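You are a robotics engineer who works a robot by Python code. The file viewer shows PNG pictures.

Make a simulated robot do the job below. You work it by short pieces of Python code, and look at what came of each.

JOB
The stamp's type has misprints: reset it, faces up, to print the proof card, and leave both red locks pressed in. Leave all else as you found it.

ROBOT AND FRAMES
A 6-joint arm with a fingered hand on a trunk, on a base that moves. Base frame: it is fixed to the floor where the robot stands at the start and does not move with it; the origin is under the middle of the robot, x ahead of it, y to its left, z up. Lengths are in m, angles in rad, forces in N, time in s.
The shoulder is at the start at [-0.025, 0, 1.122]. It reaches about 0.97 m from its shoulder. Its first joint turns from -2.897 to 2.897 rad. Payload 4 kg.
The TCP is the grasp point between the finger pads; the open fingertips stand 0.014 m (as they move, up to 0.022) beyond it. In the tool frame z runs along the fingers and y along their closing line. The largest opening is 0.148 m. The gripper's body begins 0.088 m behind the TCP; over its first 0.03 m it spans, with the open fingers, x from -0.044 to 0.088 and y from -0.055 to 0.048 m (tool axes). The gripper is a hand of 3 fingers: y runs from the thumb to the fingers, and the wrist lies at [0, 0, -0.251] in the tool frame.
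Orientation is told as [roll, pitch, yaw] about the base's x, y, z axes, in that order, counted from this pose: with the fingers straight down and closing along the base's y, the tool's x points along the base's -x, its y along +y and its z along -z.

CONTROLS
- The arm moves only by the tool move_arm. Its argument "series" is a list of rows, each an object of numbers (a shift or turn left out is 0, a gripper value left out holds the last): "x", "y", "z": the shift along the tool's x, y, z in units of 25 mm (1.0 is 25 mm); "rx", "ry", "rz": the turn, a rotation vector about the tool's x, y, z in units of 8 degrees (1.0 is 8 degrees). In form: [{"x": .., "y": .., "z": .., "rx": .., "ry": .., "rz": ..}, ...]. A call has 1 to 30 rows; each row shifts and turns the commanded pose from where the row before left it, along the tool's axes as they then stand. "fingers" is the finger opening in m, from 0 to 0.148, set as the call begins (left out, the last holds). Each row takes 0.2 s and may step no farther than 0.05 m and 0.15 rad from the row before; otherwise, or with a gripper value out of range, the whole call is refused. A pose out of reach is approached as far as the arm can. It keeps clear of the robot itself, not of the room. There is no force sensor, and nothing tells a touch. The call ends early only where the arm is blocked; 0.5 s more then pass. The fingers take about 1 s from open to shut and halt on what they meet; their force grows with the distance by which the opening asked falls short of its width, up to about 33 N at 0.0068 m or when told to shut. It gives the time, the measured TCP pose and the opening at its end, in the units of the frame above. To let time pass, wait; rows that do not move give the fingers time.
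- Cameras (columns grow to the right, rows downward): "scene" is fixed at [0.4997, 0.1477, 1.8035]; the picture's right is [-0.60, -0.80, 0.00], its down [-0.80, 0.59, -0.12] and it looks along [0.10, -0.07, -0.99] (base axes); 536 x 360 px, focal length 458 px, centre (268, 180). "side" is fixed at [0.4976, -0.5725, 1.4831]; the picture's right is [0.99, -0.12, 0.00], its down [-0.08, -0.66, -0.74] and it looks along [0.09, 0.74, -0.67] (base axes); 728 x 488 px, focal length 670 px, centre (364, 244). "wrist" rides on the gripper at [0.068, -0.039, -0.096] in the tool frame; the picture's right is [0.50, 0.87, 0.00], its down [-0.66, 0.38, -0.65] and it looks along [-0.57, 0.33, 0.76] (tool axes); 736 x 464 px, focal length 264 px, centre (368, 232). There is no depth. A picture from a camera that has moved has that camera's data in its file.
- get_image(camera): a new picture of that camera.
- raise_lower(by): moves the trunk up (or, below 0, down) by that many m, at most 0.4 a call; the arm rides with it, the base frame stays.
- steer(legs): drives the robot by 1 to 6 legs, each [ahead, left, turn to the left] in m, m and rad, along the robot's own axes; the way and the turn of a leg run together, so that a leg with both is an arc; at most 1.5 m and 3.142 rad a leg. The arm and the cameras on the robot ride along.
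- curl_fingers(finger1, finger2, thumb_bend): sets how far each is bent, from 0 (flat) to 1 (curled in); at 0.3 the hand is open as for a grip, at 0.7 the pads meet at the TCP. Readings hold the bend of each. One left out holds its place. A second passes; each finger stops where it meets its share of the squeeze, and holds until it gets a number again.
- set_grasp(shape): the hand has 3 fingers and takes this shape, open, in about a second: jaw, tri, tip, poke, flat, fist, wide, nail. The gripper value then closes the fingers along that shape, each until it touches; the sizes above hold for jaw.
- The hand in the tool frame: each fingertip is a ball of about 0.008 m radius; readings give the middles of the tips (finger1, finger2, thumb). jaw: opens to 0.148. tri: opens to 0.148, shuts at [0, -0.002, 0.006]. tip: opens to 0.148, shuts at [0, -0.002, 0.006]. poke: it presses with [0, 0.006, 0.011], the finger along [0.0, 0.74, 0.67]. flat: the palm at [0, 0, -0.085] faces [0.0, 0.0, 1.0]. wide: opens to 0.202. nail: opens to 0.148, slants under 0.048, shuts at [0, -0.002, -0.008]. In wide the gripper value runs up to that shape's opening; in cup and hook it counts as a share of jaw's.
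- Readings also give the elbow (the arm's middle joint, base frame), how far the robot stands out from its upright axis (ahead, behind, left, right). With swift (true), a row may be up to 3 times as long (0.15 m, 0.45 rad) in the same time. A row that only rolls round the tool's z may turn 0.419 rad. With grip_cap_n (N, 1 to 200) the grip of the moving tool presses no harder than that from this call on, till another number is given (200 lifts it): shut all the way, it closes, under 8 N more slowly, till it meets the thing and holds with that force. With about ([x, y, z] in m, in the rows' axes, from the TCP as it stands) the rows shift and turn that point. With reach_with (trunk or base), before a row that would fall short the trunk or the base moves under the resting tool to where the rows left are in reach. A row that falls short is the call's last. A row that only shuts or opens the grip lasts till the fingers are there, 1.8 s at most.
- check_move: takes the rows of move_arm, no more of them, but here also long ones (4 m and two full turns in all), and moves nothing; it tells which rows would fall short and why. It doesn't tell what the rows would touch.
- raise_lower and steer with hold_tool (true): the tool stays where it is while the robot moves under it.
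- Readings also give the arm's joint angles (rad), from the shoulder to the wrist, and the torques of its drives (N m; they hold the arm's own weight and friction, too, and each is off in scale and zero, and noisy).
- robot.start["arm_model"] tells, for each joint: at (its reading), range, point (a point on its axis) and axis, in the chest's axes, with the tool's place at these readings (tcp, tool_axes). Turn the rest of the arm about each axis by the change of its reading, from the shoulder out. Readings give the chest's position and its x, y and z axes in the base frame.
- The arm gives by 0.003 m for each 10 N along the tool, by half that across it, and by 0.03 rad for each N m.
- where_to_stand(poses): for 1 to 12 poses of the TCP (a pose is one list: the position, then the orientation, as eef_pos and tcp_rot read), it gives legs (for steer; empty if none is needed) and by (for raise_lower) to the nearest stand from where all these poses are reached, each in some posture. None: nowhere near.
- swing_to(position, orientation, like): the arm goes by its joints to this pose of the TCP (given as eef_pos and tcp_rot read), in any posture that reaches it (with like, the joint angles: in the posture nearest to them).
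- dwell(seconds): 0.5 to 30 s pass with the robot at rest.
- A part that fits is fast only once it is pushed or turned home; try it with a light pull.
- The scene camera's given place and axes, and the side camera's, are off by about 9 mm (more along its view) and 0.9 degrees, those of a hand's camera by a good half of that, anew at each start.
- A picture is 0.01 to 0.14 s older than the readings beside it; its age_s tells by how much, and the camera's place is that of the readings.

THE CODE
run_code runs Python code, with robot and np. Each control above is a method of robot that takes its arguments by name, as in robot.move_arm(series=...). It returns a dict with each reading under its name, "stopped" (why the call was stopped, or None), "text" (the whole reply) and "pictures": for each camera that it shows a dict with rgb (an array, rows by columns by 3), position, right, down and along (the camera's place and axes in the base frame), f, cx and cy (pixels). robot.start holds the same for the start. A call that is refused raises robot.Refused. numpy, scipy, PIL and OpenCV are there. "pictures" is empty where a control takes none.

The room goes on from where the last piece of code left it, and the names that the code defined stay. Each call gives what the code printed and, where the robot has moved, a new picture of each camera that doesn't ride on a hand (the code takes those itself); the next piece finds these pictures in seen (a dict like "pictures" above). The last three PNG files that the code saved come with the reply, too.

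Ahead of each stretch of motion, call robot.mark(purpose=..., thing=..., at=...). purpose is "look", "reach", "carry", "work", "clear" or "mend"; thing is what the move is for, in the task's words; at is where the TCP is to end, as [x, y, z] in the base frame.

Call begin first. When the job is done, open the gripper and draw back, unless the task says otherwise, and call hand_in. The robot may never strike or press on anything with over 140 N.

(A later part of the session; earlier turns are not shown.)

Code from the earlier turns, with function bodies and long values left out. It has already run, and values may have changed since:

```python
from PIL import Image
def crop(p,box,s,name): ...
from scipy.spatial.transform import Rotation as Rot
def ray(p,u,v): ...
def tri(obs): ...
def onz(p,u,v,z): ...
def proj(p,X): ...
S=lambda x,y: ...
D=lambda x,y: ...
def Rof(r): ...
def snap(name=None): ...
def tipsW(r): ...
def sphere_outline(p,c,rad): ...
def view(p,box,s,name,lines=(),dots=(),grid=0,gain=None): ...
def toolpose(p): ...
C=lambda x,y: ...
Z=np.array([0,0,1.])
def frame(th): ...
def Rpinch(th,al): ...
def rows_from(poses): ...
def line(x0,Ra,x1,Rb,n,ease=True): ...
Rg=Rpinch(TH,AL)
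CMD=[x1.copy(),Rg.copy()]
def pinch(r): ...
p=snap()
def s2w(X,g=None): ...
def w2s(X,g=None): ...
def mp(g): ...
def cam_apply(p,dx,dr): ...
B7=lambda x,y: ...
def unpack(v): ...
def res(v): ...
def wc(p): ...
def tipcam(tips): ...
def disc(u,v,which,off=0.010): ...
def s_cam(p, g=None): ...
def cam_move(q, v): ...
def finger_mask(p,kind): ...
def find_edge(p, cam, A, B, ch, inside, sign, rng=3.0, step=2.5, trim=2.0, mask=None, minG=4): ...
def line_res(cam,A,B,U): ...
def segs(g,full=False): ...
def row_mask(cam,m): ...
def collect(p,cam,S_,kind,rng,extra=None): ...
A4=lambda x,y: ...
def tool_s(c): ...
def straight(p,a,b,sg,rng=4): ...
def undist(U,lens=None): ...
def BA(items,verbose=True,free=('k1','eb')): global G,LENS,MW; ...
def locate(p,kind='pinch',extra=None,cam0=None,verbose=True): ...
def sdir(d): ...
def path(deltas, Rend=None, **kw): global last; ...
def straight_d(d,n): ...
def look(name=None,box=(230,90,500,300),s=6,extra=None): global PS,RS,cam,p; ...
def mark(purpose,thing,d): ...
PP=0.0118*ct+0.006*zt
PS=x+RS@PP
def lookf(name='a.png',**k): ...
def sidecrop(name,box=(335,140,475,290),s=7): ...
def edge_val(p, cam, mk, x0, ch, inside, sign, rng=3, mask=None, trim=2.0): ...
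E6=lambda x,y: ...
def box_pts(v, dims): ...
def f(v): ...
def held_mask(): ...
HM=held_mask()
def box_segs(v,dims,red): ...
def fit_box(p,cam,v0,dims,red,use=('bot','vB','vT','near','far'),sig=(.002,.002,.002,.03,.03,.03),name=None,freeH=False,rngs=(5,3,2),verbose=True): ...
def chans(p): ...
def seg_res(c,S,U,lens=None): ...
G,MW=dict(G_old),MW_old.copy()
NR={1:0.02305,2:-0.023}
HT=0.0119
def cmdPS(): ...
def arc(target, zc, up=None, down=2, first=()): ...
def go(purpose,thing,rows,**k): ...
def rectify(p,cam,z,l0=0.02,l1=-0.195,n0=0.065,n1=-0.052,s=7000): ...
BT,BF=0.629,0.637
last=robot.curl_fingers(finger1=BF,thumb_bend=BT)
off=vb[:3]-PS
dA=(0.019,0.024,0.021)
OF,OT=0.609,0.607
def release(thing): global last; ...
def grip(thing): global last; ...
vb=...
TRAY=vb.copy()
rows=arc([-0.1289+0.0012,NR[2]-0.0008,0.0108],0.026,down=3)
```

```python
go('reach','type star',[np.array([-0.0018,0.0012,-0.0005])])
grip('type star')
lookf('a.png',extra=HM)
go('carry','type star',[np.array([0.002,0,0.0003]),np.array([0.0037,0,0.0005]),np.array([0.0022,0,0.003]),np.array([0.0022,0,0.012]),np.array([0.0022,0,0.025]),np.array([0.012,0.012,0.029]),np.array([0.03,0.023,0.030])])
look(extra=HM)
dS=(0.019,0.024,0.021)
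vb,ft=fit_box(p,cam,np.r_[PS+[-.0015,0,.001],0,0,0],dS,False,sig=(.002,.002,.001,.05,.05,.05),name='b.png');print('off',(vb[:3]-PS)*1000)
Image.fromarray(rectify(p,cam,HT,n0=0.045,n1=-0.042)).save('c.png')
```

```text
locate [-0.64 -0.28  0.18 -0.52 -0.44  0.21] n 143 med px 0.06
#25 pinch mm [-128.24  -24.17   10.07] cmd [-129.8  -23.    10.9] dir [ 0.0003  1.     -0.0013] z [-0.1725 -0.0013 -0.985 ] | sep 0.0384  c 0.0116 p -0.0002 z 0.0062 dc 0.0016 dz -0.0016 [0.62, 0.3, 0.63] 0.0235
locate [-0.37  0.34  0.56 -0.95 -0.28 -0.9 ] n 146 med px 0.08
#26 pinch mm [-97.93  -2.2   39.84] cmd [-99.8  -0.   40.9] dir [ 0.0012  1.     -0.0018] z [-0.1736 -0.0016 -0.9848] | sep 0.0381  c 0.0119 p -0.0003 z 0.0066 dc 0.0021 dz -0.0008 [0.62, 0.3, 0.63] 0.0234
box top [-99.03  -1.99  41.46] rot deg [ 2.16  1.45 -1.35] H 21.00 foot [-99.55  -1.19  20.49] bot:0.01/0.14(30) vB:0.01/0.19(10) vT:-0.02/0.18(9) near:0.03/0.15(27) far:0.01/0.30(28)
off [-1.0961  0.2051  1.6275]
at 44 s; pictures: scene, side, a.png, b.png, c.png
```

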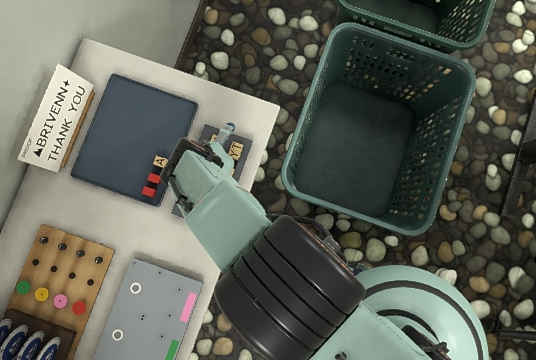

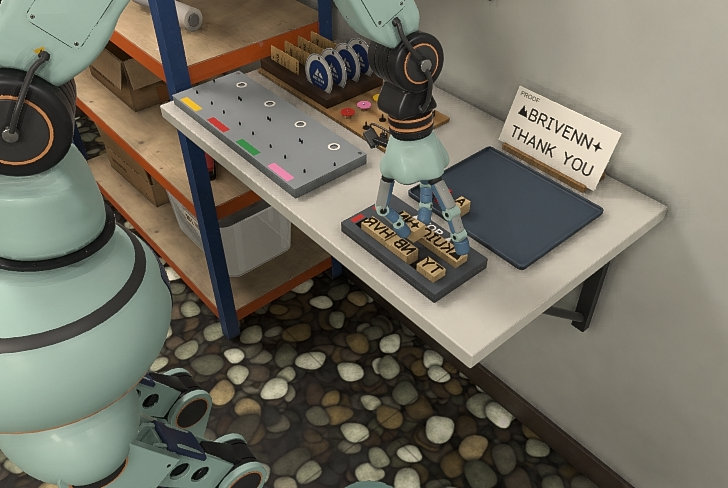

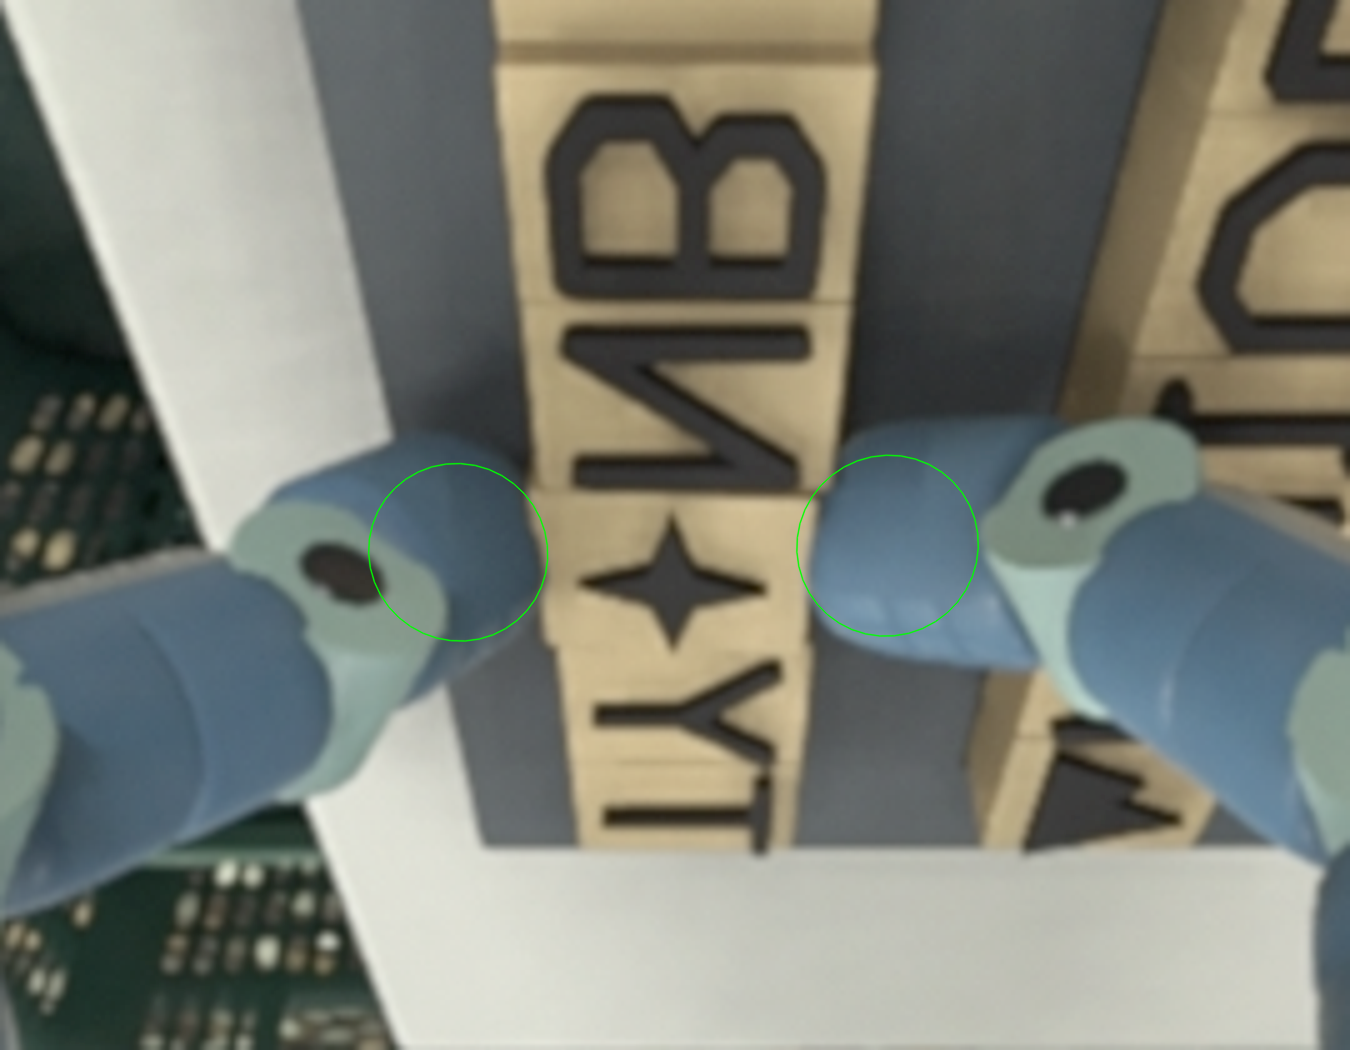

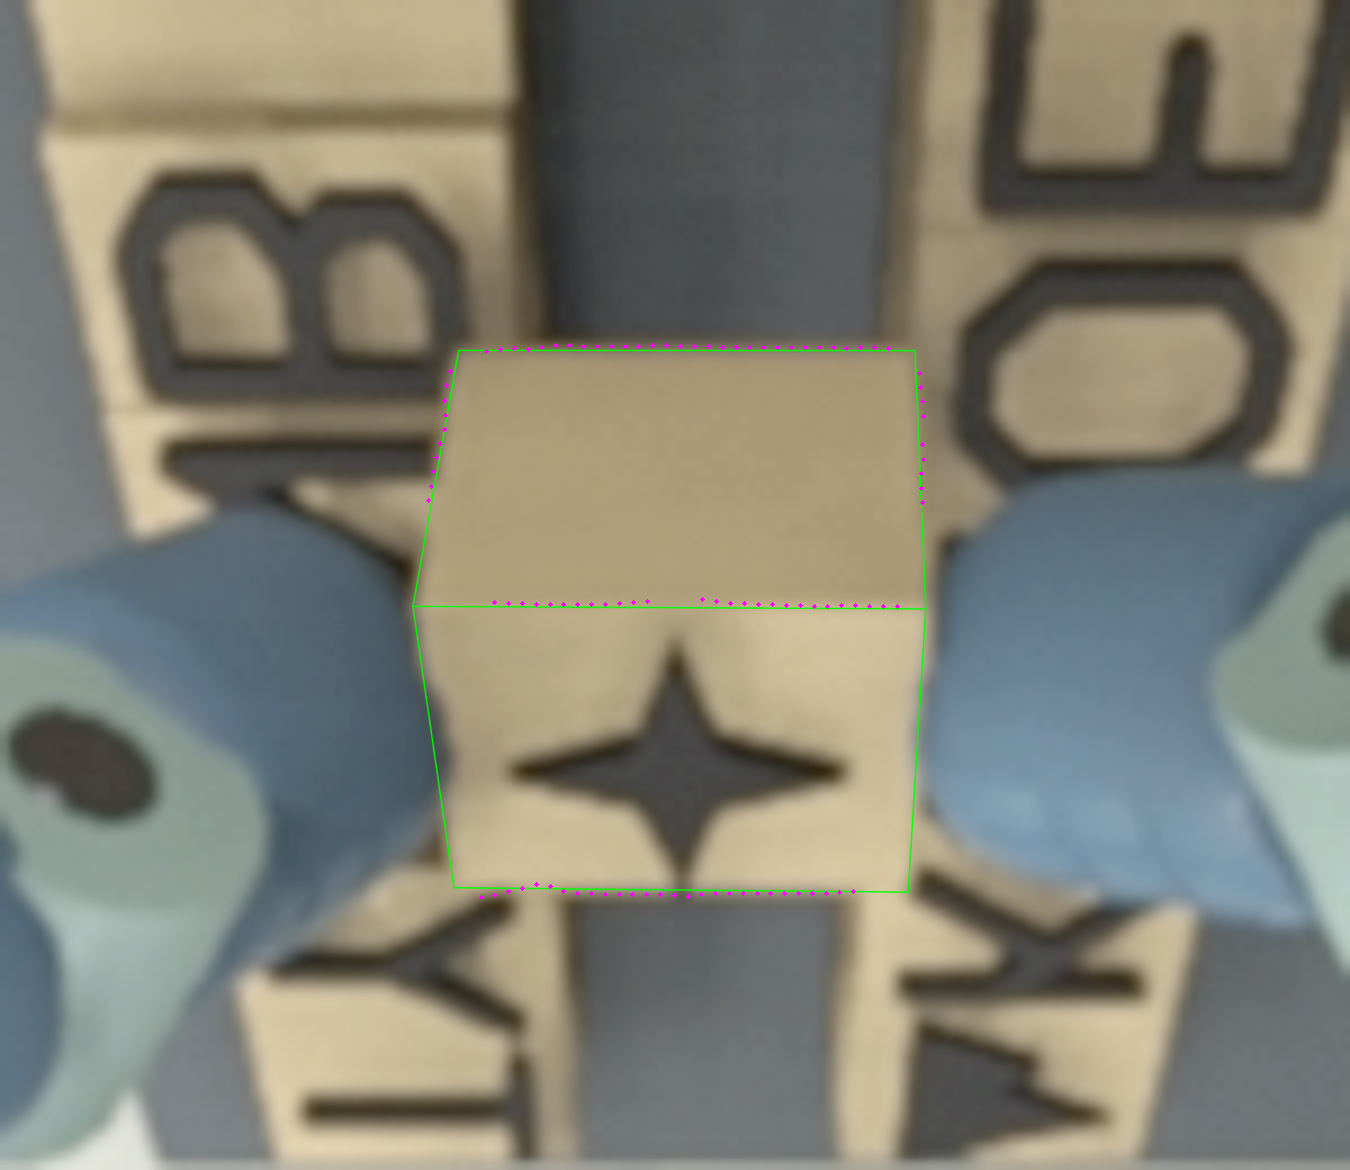

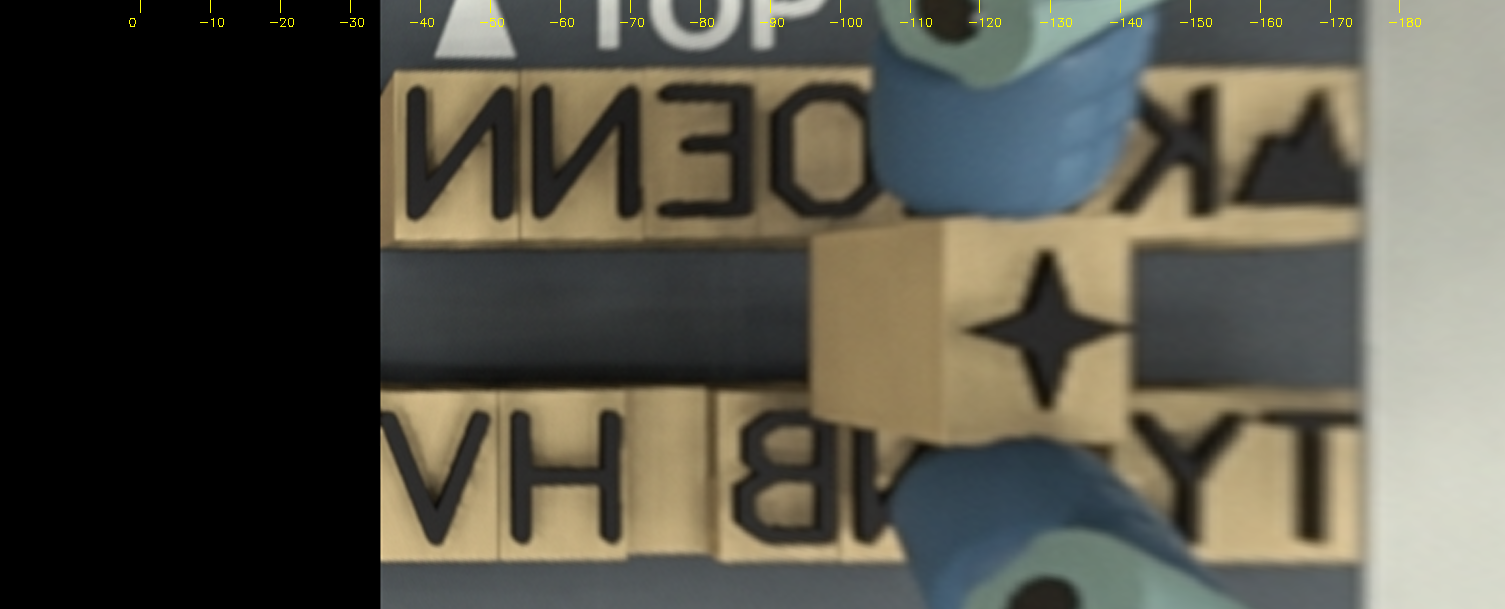

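```python
def path(deltas,Rend=None,turn=None,**kw):
    # deltas: offsets of the pinch point (stamp frame) from where it is commanded now, one per row
    global last
    x0,Ra=CMD;ps=[(x0,Ra)];n=len(deltas);c0=x0+Ra@PP
    rv=np.zeros(3) if Rend is None else Rot.from_matrix(Ra.T@Rend).as_rotvec()
    i0,i1=turn or (0,max(1,n-1))
    for i,d in enumerate(deltas):
        R=Ra@Rot.from_rotvec(rv*np.clip((i+1-i0)/(i1-i0),0,1)).as_matrix();ps.append((c0+sdir(d)-R@PP,R))
    last=robot.move_arm(series=rows_from(ps),**kw);CMD[0],CMD[1]=ps[-1]
    if last['stopped']: print('STOPPED',last['stopped'],last['text'])
    return last
def Aw(): el,en=frame(G['th']);return np.array([el,en,Z])
def square(vb,ft,gain=(1,0.6,1)):
    # commanded orientation that squares the held piece, and its foot's offset from the pinch point after that
    Mi=Rot.from_rotvec(-vb[3:6]*np.array(gain)).as_matrix();A=Aw()
    return A.T@Mi@A@CMD[1],Mi@(ft-PS),(Mi@Rot.from_rotvec(vb[3:6]).as_matrix())
Rq,fo,Mq=square(vb,ft);print(fo)
ERR=np.array([0.0003,-0.0010,-0.0009])
rows=arc(np.array([-0.0240,NR[1],0.003])-fo,0.040,down=3);print(np.round((np.array(rows)+cmdPS())*1000,1))
go('carry','type star',rows,Rend=Rq,turn=(0,3))
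look(extra=HM);print('act-cmd',(PS-cmdPS())*1000)
vb,ft=fit_box(p,cam,np.r_[PS+fo+[0,0,0.021],0,0,0],dS,False,sig=(.001,.001,.0005,.02,.02,.02),name='b.png',use=('bot','vB','vT','near'));print('foot pred',(PS+fo)*1000)
view(p,(270,60,460,260),6,'a.png',gain=0.6,lines=[proj(cam,np.array([[0,NR[1]+s*0.01267,0],[-0.04,NR[1]+s*0.01267,0]])) for s in(-1,1)])
```

```text
[-0.0013  0.0002 -0.0194]
[[-88.5   3.5  46.6]
 [-61.4  11.9  48.9]
 [-34.2  20.3  46.6]
 [-23.   23.8  44.5]
 [-23.   23.8  35.9]
 [-23.   23.8  26.9]
 [-23.   23.8  23.3]]
locate [-0.98  1.39 -0.26 -2.37 -2.79  1.13] n 226 med px 0.07
#27 pinch mm [-22.43  22.85  23.9 ] cmd [-22.96  23.81  23.3 ] dir [-0.0235  0.999  -0.039 ] z [-0.1572 -0.0422 -0.9867] | sep 0.0381  c 0.0119 p -0.0003 z 0.0066 dc 0.0021 dz -0.0008 [0.62, 0.3, 0.63] 0.0234
act-cmd [ 0.5307 -0.9665  0.6025]
box top [-23.53  23.27  25.45] rot deg [-0.33  0.65  0.4 ] H 21.00 foot [-23.77  23.15   4.45] bot:-0.00/0.08(30) vB:-0.01/0.04(10) vT:-0.01/0.07(10) near:0.05/0.22(34)
foot pred [-23.7693  23.0835   4.5025]
at 46 s; pictures: scene, side, b.png, a.png
```

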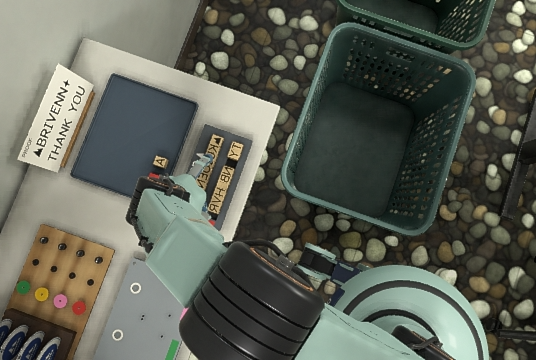

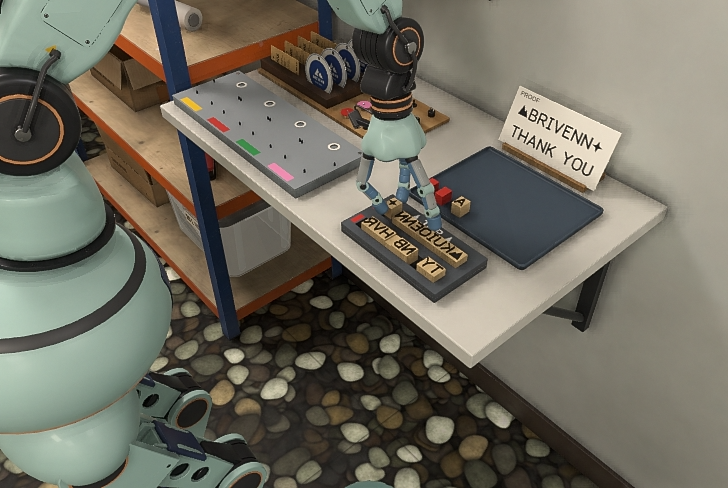

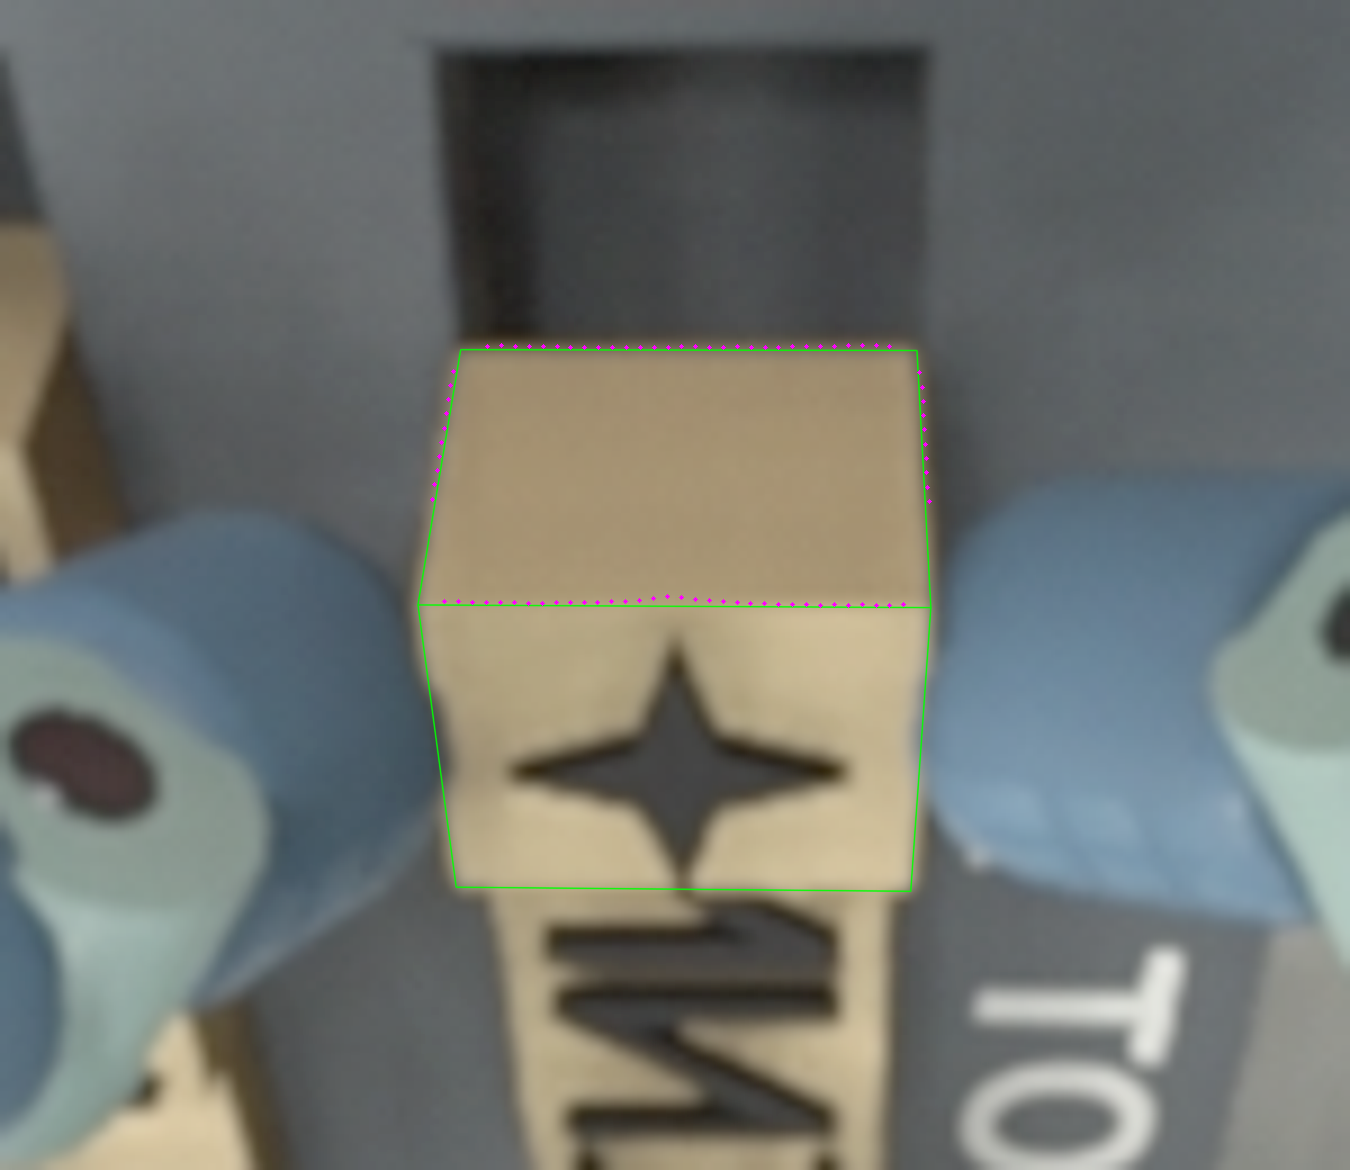

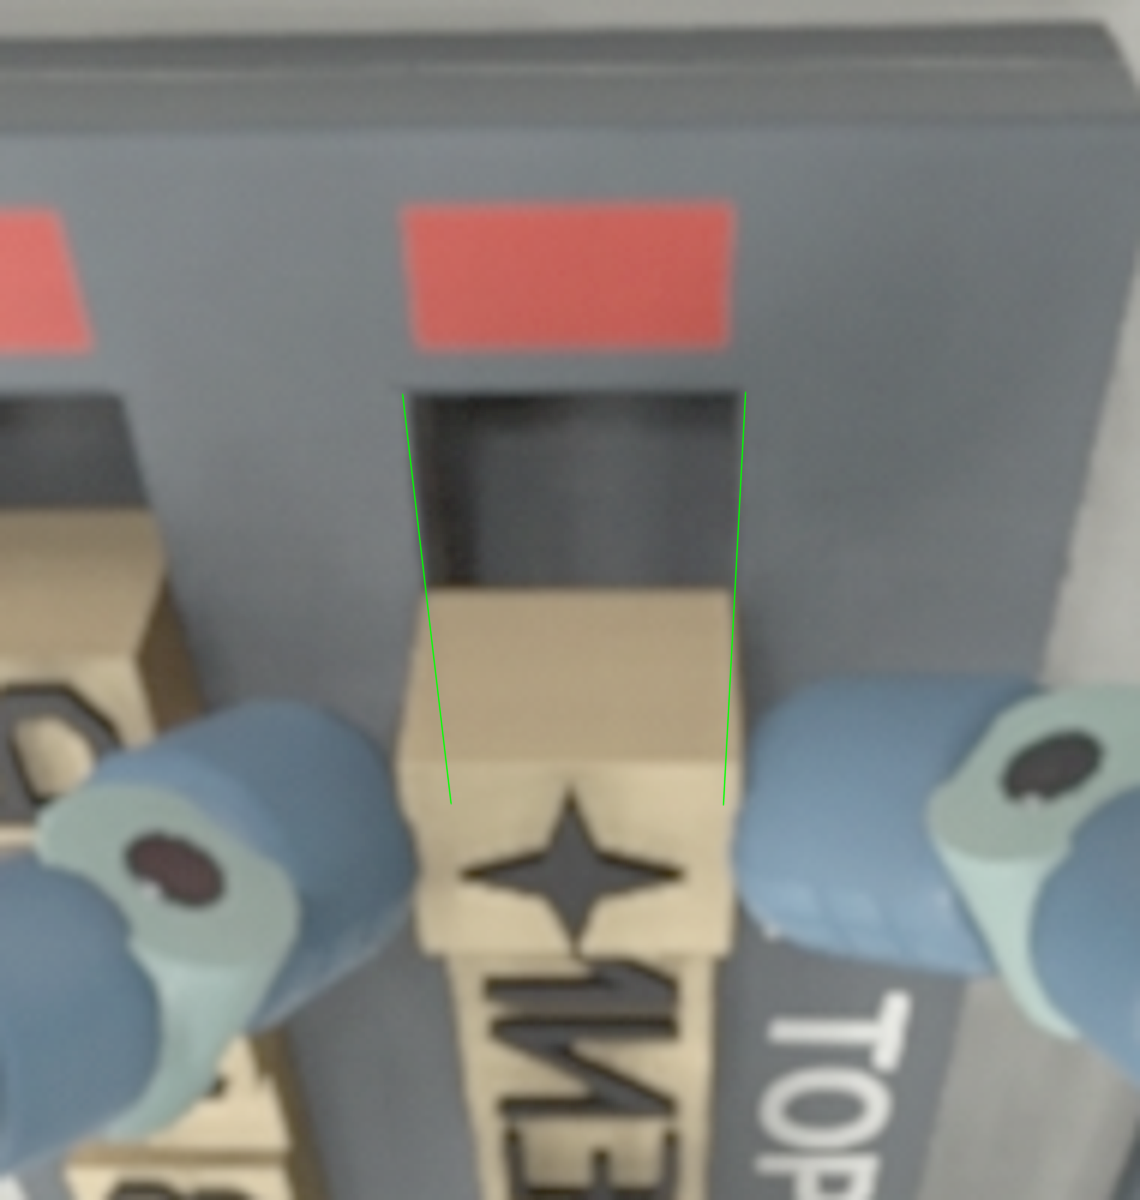

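```python
n1=NR[1]
print('groove',edge_val(p,cam,lambda x:((-.001,x,0),(-.014,x,0)),n1-.0125,'Y',(-.005,n1,0),-1),edge_val(p,cam,lambda x:((-.001,x,0),(-.014,x,0)),n1+.0125,'Y',(-.005,n1,0),-1))
go('carry','type star',[np.array([0,0,-0.004]),np.array([0,0,-0.008]),np.array([-0.0005,0,-0.012]),np.array([-0.003,0,-0.0134])])
look(extra=HM);print('act-cmd',(PS-cmdPS())*1000)
vb,ft=fit_box(p,cam,np.r_[PS+fo+[0,0,0.021],0,0,0],dS,False,sig=(.001,.001,.0005,.02,.02,.02),name='b.png',use=('bot','vB','vT','near'));print('foot pred',(PS+fo)*1000)
```

```text
groove (np.float64(10.37), 15) (np.float64(35.77), 15)
locate [ 0.35  0.12 -0.81 -0.45 -0.57  1.76] n 257 med px 0.09
#28 pinch mm [-25.4   23.43  10.09] cmd [-25.96  23.81   9.9 ] dir [-0.0236  0.9989 -0.0393] z [-0.1565 -0.0425 -0.9868] | sep 0.0381  c 0.0119 p -0.0003 z 0.0066 dc 0.0021 dz -0.0008 [0.62, 0.3, 0.63] 0.0229
act-cmd [ 0.5613 -0.3813  0.1957]
box top [-25.32  23.71  13.19] rot deg [-1.52 -1.31  0.31] H 21.00 foot [-24.84  23.15  -7.79] bot:0.01/0.08(31) vB:-0.15/0.14(10) vT:-0.08/0.09(11) near:0.02/0.15(35)
foot pred [-26.7387  23.6687  -9.3043]
at 47 s; pictures: scene, side, b.png
```

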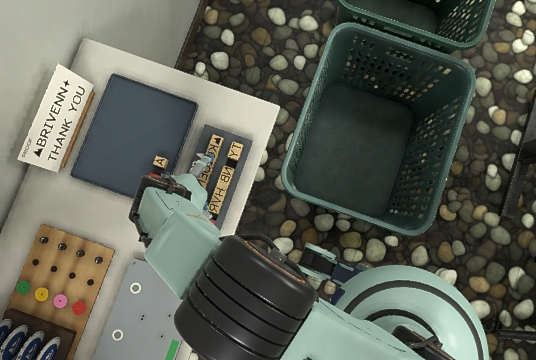

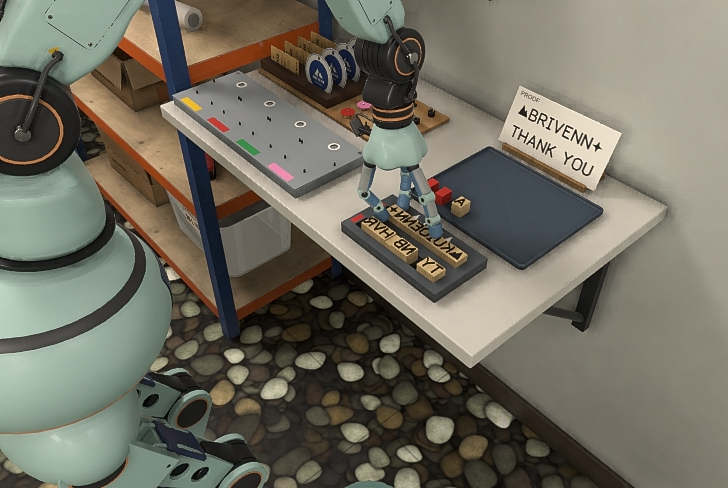

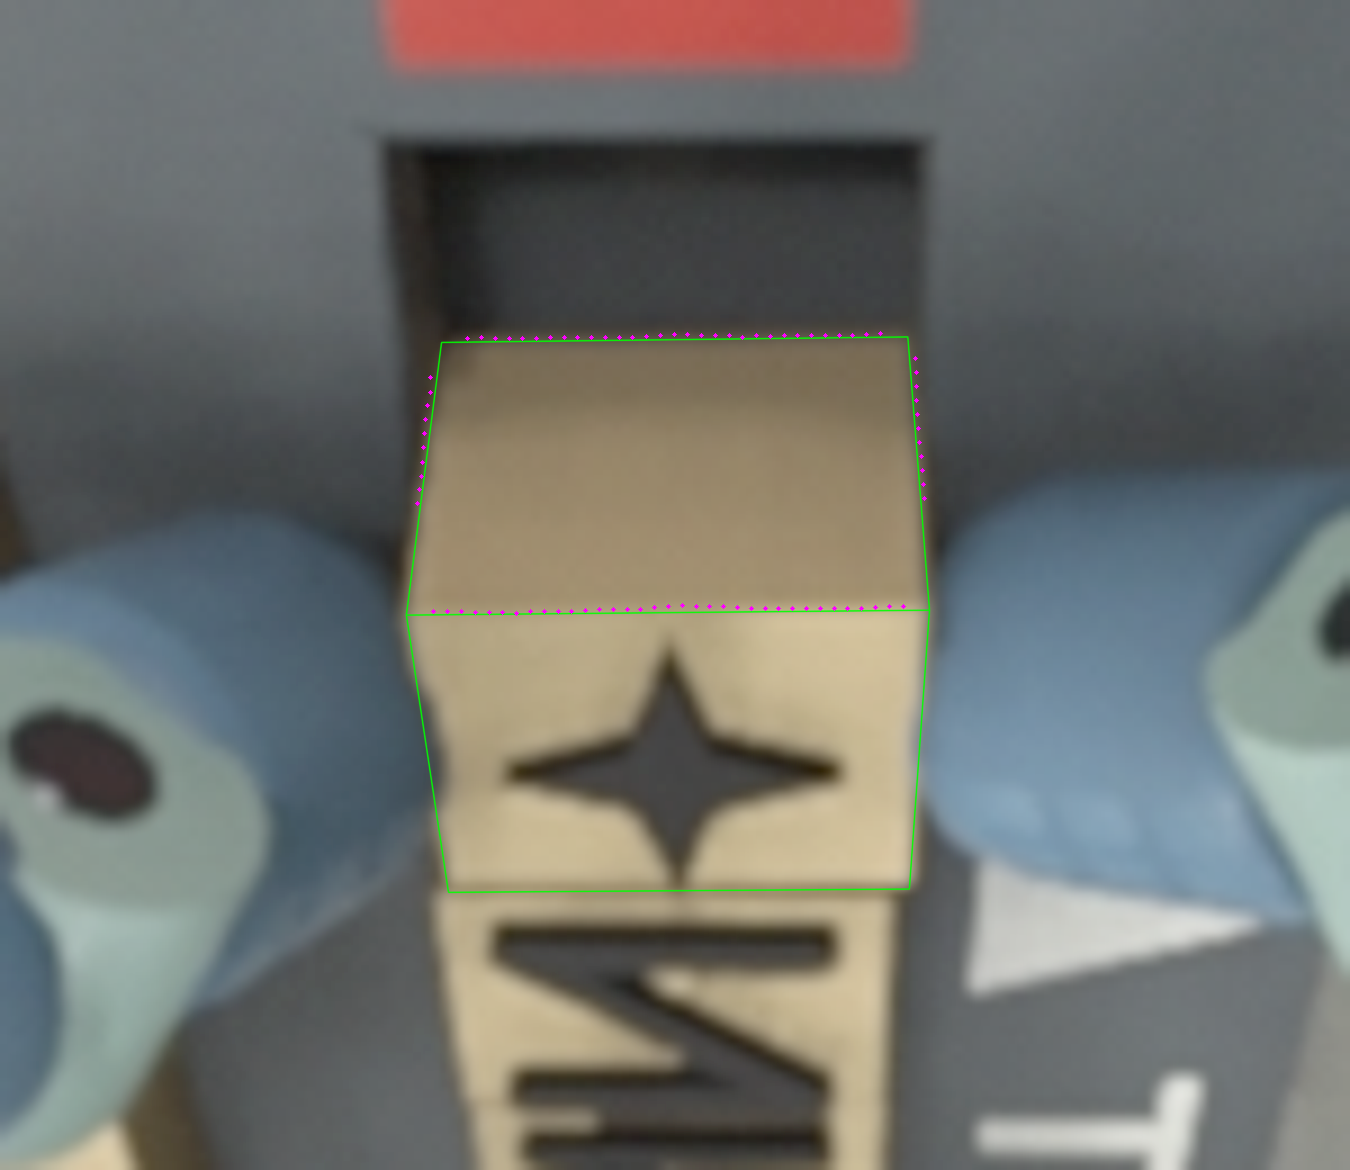

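```python
OF,OT=0.611,0.608
release('type star')
look(extra=HM);view(p,(230,90,500,300),5,'a.png',gain=0.8)
vs,ft=fit_box(p,cam,np.r_[-0.026,NR[1],HT,0,0,0],dS,False,use=('bot','vB','vT','near','tB','tT'),sig=(.002,.002,.002,.02,.02,.02))
ERR=np.array([0.0003,-0.0009,-0.0010])
rows=arc(TRAY[:3]+[0.0010,0.0002,-0.0020],0.026,down=3)
go('reach','type A',rows,Rend=Rg,turn=(2,5))
look(extra=HM);print('act-cmd',(PS-cmdPS())*1000)
vb,ft=fit_box(p,cam,TRAY,dA,False,use=('bot','vB','vT','near','far','tB','tT'),sig=(.003,.003,.003,.003,.003,.05),name='b.png');print('off',(vb[:3]-PS)*1000)
sidecrop('c.png',box=(330,160,500,300),s=7)
```

```text
locate [ 0.29  0.19 -0.78 -0.38 -0.56  1.8 ] n 256 med px 0.08
#29 pinch mm [-25.49  23.54  10.05] cmd [-25.96  23.81   9.9 ] dir [-0.0238  0.999  -0.0388] z [-0.1568 -0.042  -0.9867] | sep 0.0447  c 0.0131 p -0.0006 z 0.0060 dc -0.0008 dz 0.0005 [0.61, 0.3, 0.61] 0.0285
box top [-24.48  23.44  12.86] rot deg [-0.88  0.65  0.81] H 21.00 foot [-24.71  23.11  -8.13] bot:0.03/0.18(31) vB:0.11/0.29(8) vT:0.13/0.18(10) near:0.00/0.05(35) tB:-0.00/0.12(18) tT:-0.04/0.11(18)
locate [-0.8   0.26 -0.27 -0.59  0.64  2.95] n 69 med px 0.15
#30 pinch mm [-78.46 122.21   6.53] cmd [-78.8  123.57   7.46] dir [-0.0063  1.     -0.0005] z [-0.1762 -0.0016 -0.9843] | sep 0.0447  c 0.0131 p -0.0006 z 0.0060 dc -0.0008 dz 0.0005 [0.61, 0.3, 0.6] 0.0292
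act-cmd [ 0.3404 -1.3661 -0.931 ]
box top [-79.28 122.6    8.75] rot deg [-0.18  0.26 -1.57] H 21.00 foot [-79.37 122.54 -12.25] bot:-0.01/0.08(31) vB:0.28/0.13(11) vT:0.22/0.08(11) near:0.00/0.18(35) far:0.08/0.23(30) tB:-0.16/0.08(17) tT:-0.16/0.07(17)
off [-0.815   0.3982  2.216 ]
at 51 s; pictures: scene, side, a.png, b.png, c.png
```

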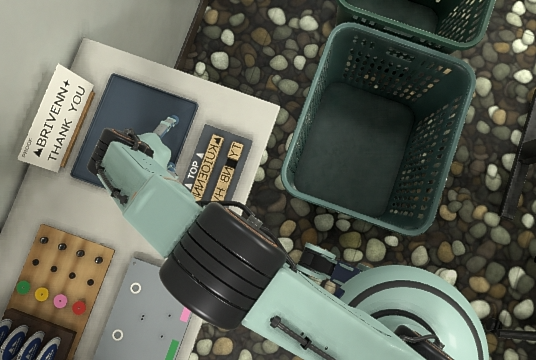

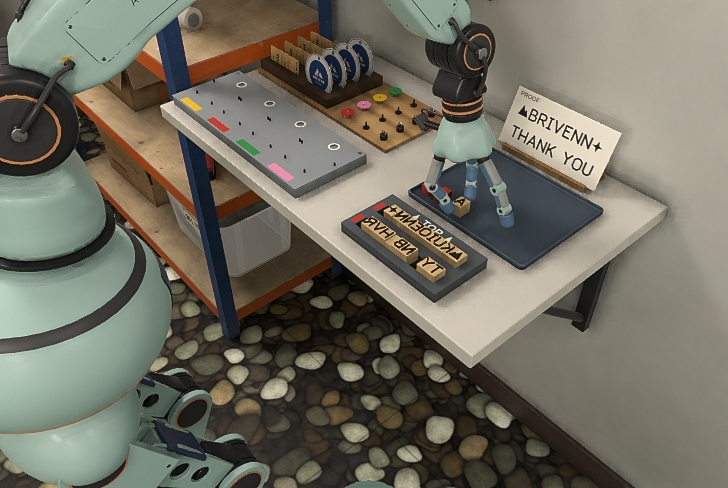

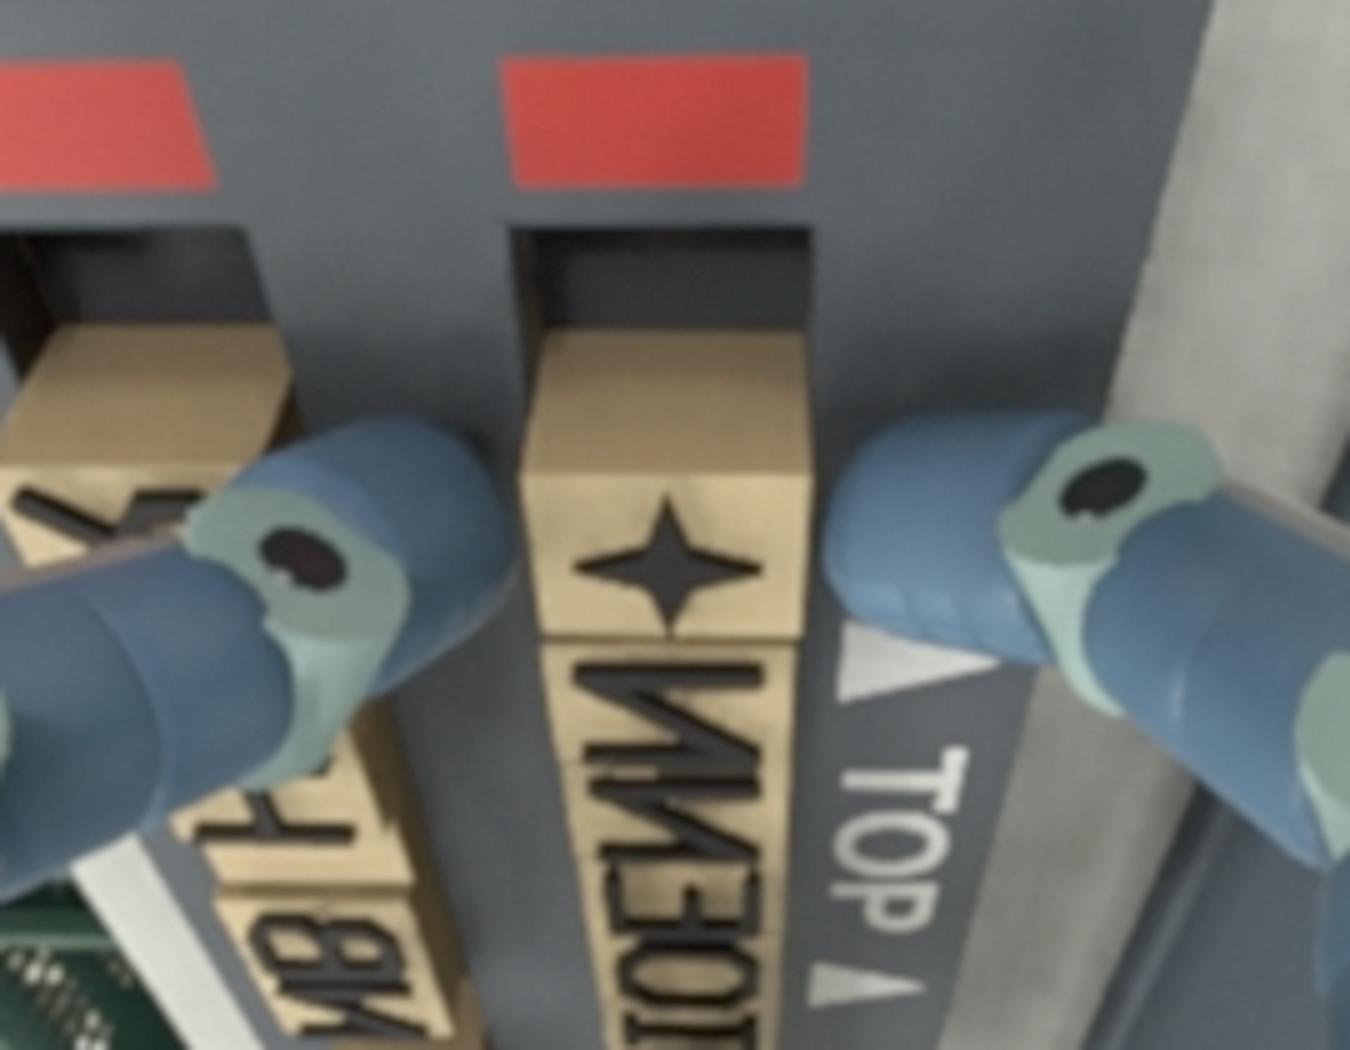

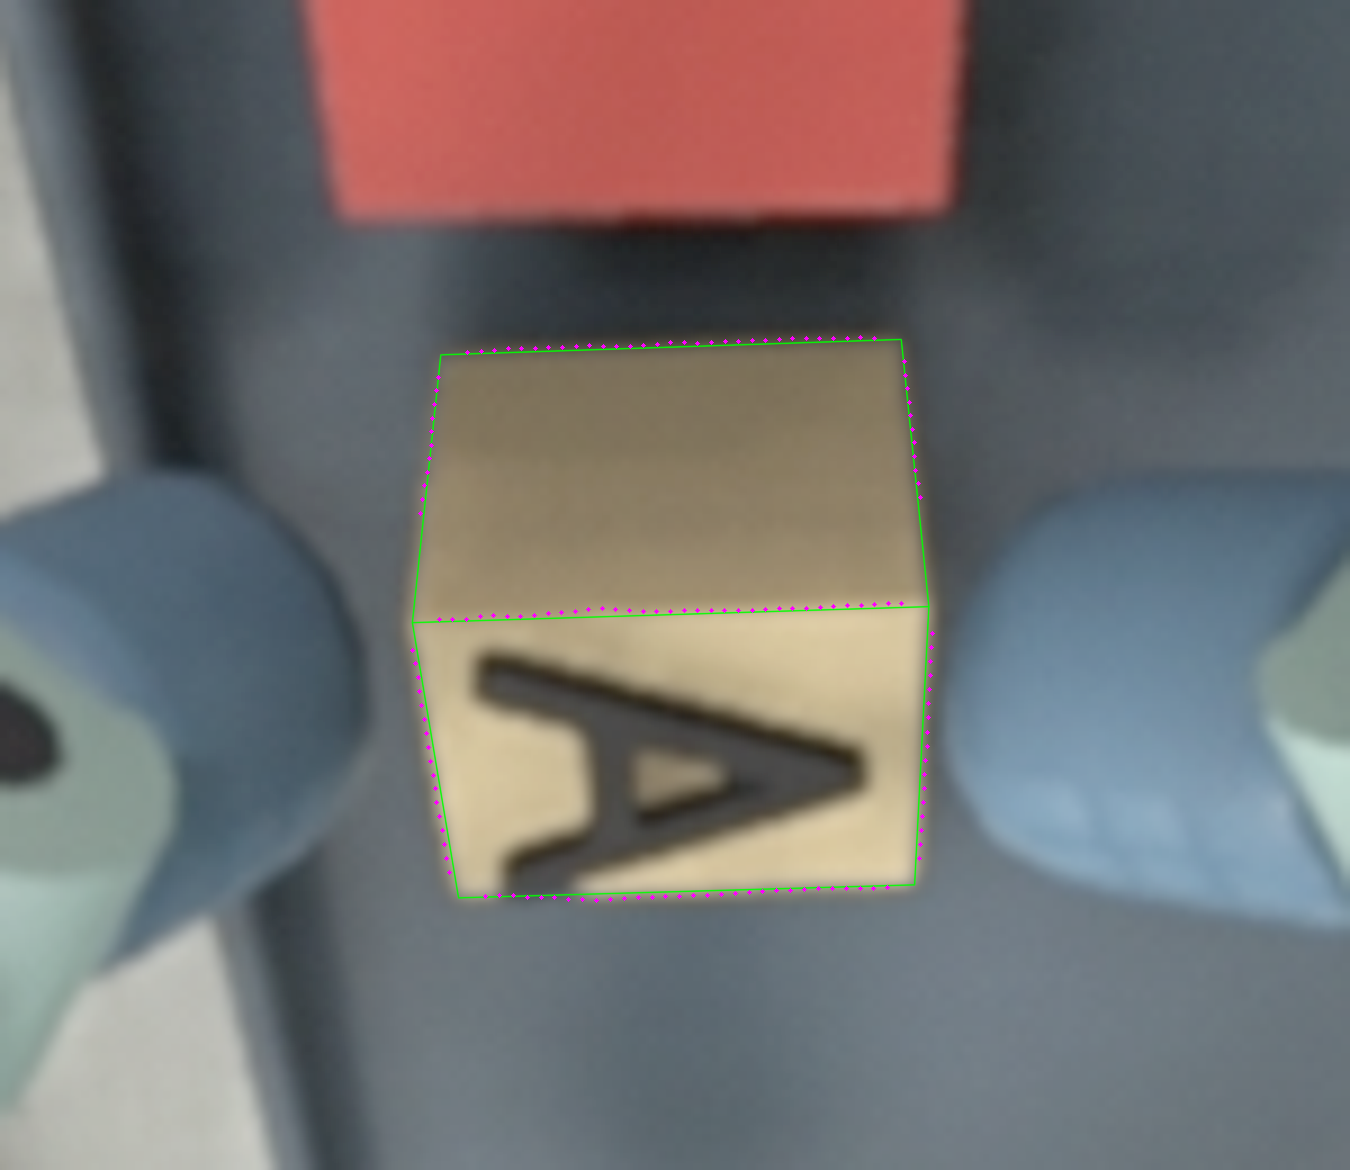

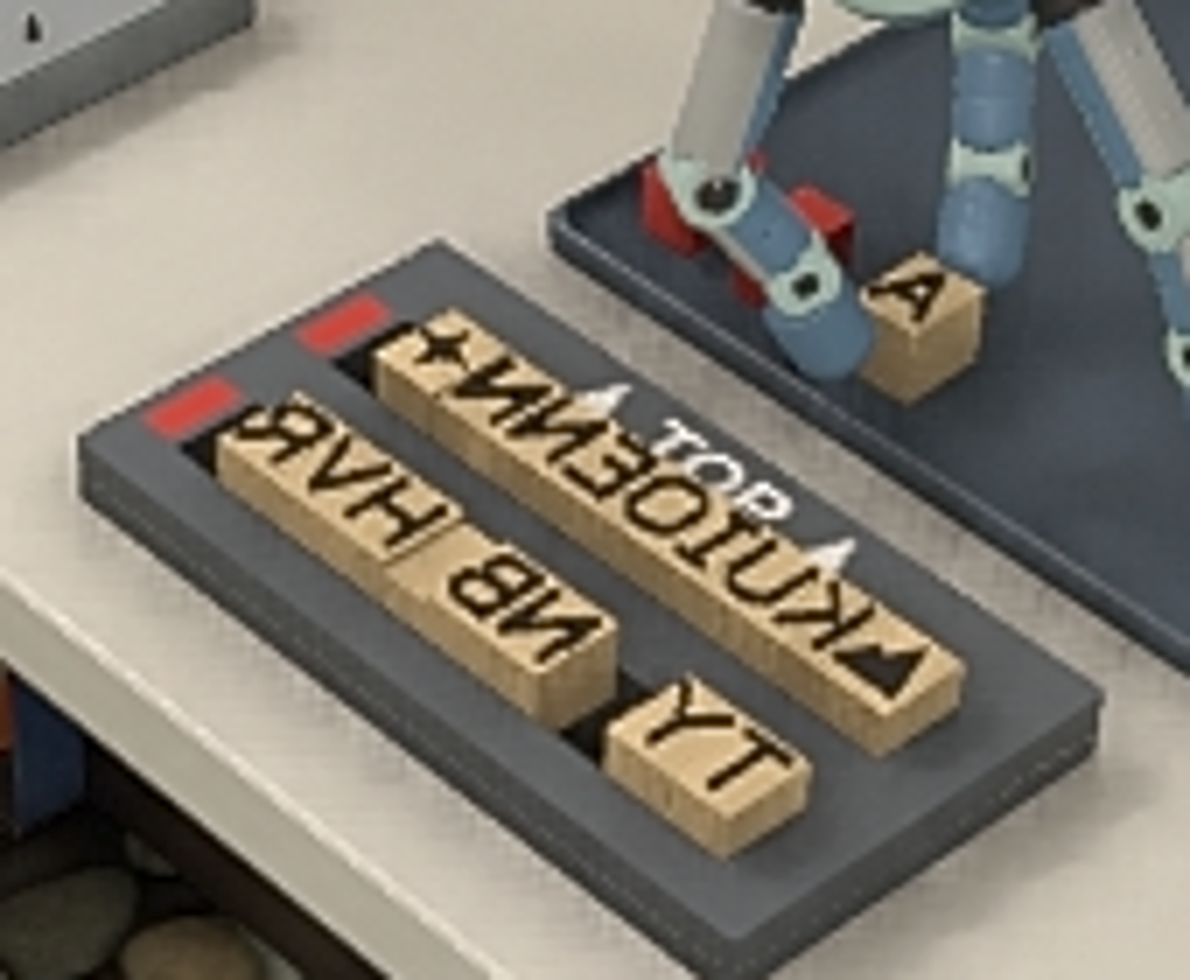

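```python
ZTRAY=0.0079
grip('type A')
look(extra=HM);offz=ZTRAY-PS[2]-0.0003
go('carry','type A',[np.array([0,0,0.008]),np.array([0,-0.001,0.022]),np.array([-0.006,-0.02,0.032]),np.array([-0.018,-0.055,0.035]),np.array([-0.024,-0.072,0.035])])
look(extra=HM)
vb,ft=fit_box(p,cam,np.r_[PS+[-.0013,0,offz],0,0,-0.02],dA,False,sig=(.002,.002,.0003,.05,.05,.05),name='b.png');print('off',(vb[:3]-PS)*1000,offz)
Image.fromarray(rectify(p,cam,HT,n0=0.045,n1=-0.042)).save('c.png')
```

```text
locate [-0.87  0.12 -0.37 -0.11  1.33  3.98] n 69 med px 0.14
#31 pinch mm [-78.52 122.04   6.68] cmd [-78.8  123.57   7.46] dir [-0.0071  1.      0.0008] z [-0.1769 -0.0005 -0.9842] | sep 0.0390  c 0.0111 p -0.0004 z 0.0057 dc 0.0001 dz 0.0003 [0.63, 0.3, 0.62] 0.0241
locate [-0.18  0.29 -0.34  0.16  1.2  -0.93] n 134 med px 0.07
#32 pinch mm [-103.28   51.12   42.13] cmd [-102.8    51.57   42.46] dir [-0.0018  1.      0.0006] z [-0.1747  0.0003 -0.9846] | sep 0.0390  c 0.0111 p -0.0004 z 0.0057 dc 0.0001 dz 0.0003 [0.63, 0.3, 0.62] 0.0241
box top [-105.21   50.99   43.33] rot deg [-0.    0.03 -0.05] H 21.00 foot [-105.22   50.99   22.33] bot:-0.08/0.09(30) vB:0.17/0.15(11) vT:0.20/0.07(11) near:-0.08/0.18(17) far:-0.15/0.29(25)
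off [-1.9308 -0.1309  1.1999] 0.0009152620887434085
at 53 s; pictures: scene, side, b.png, c.png
```

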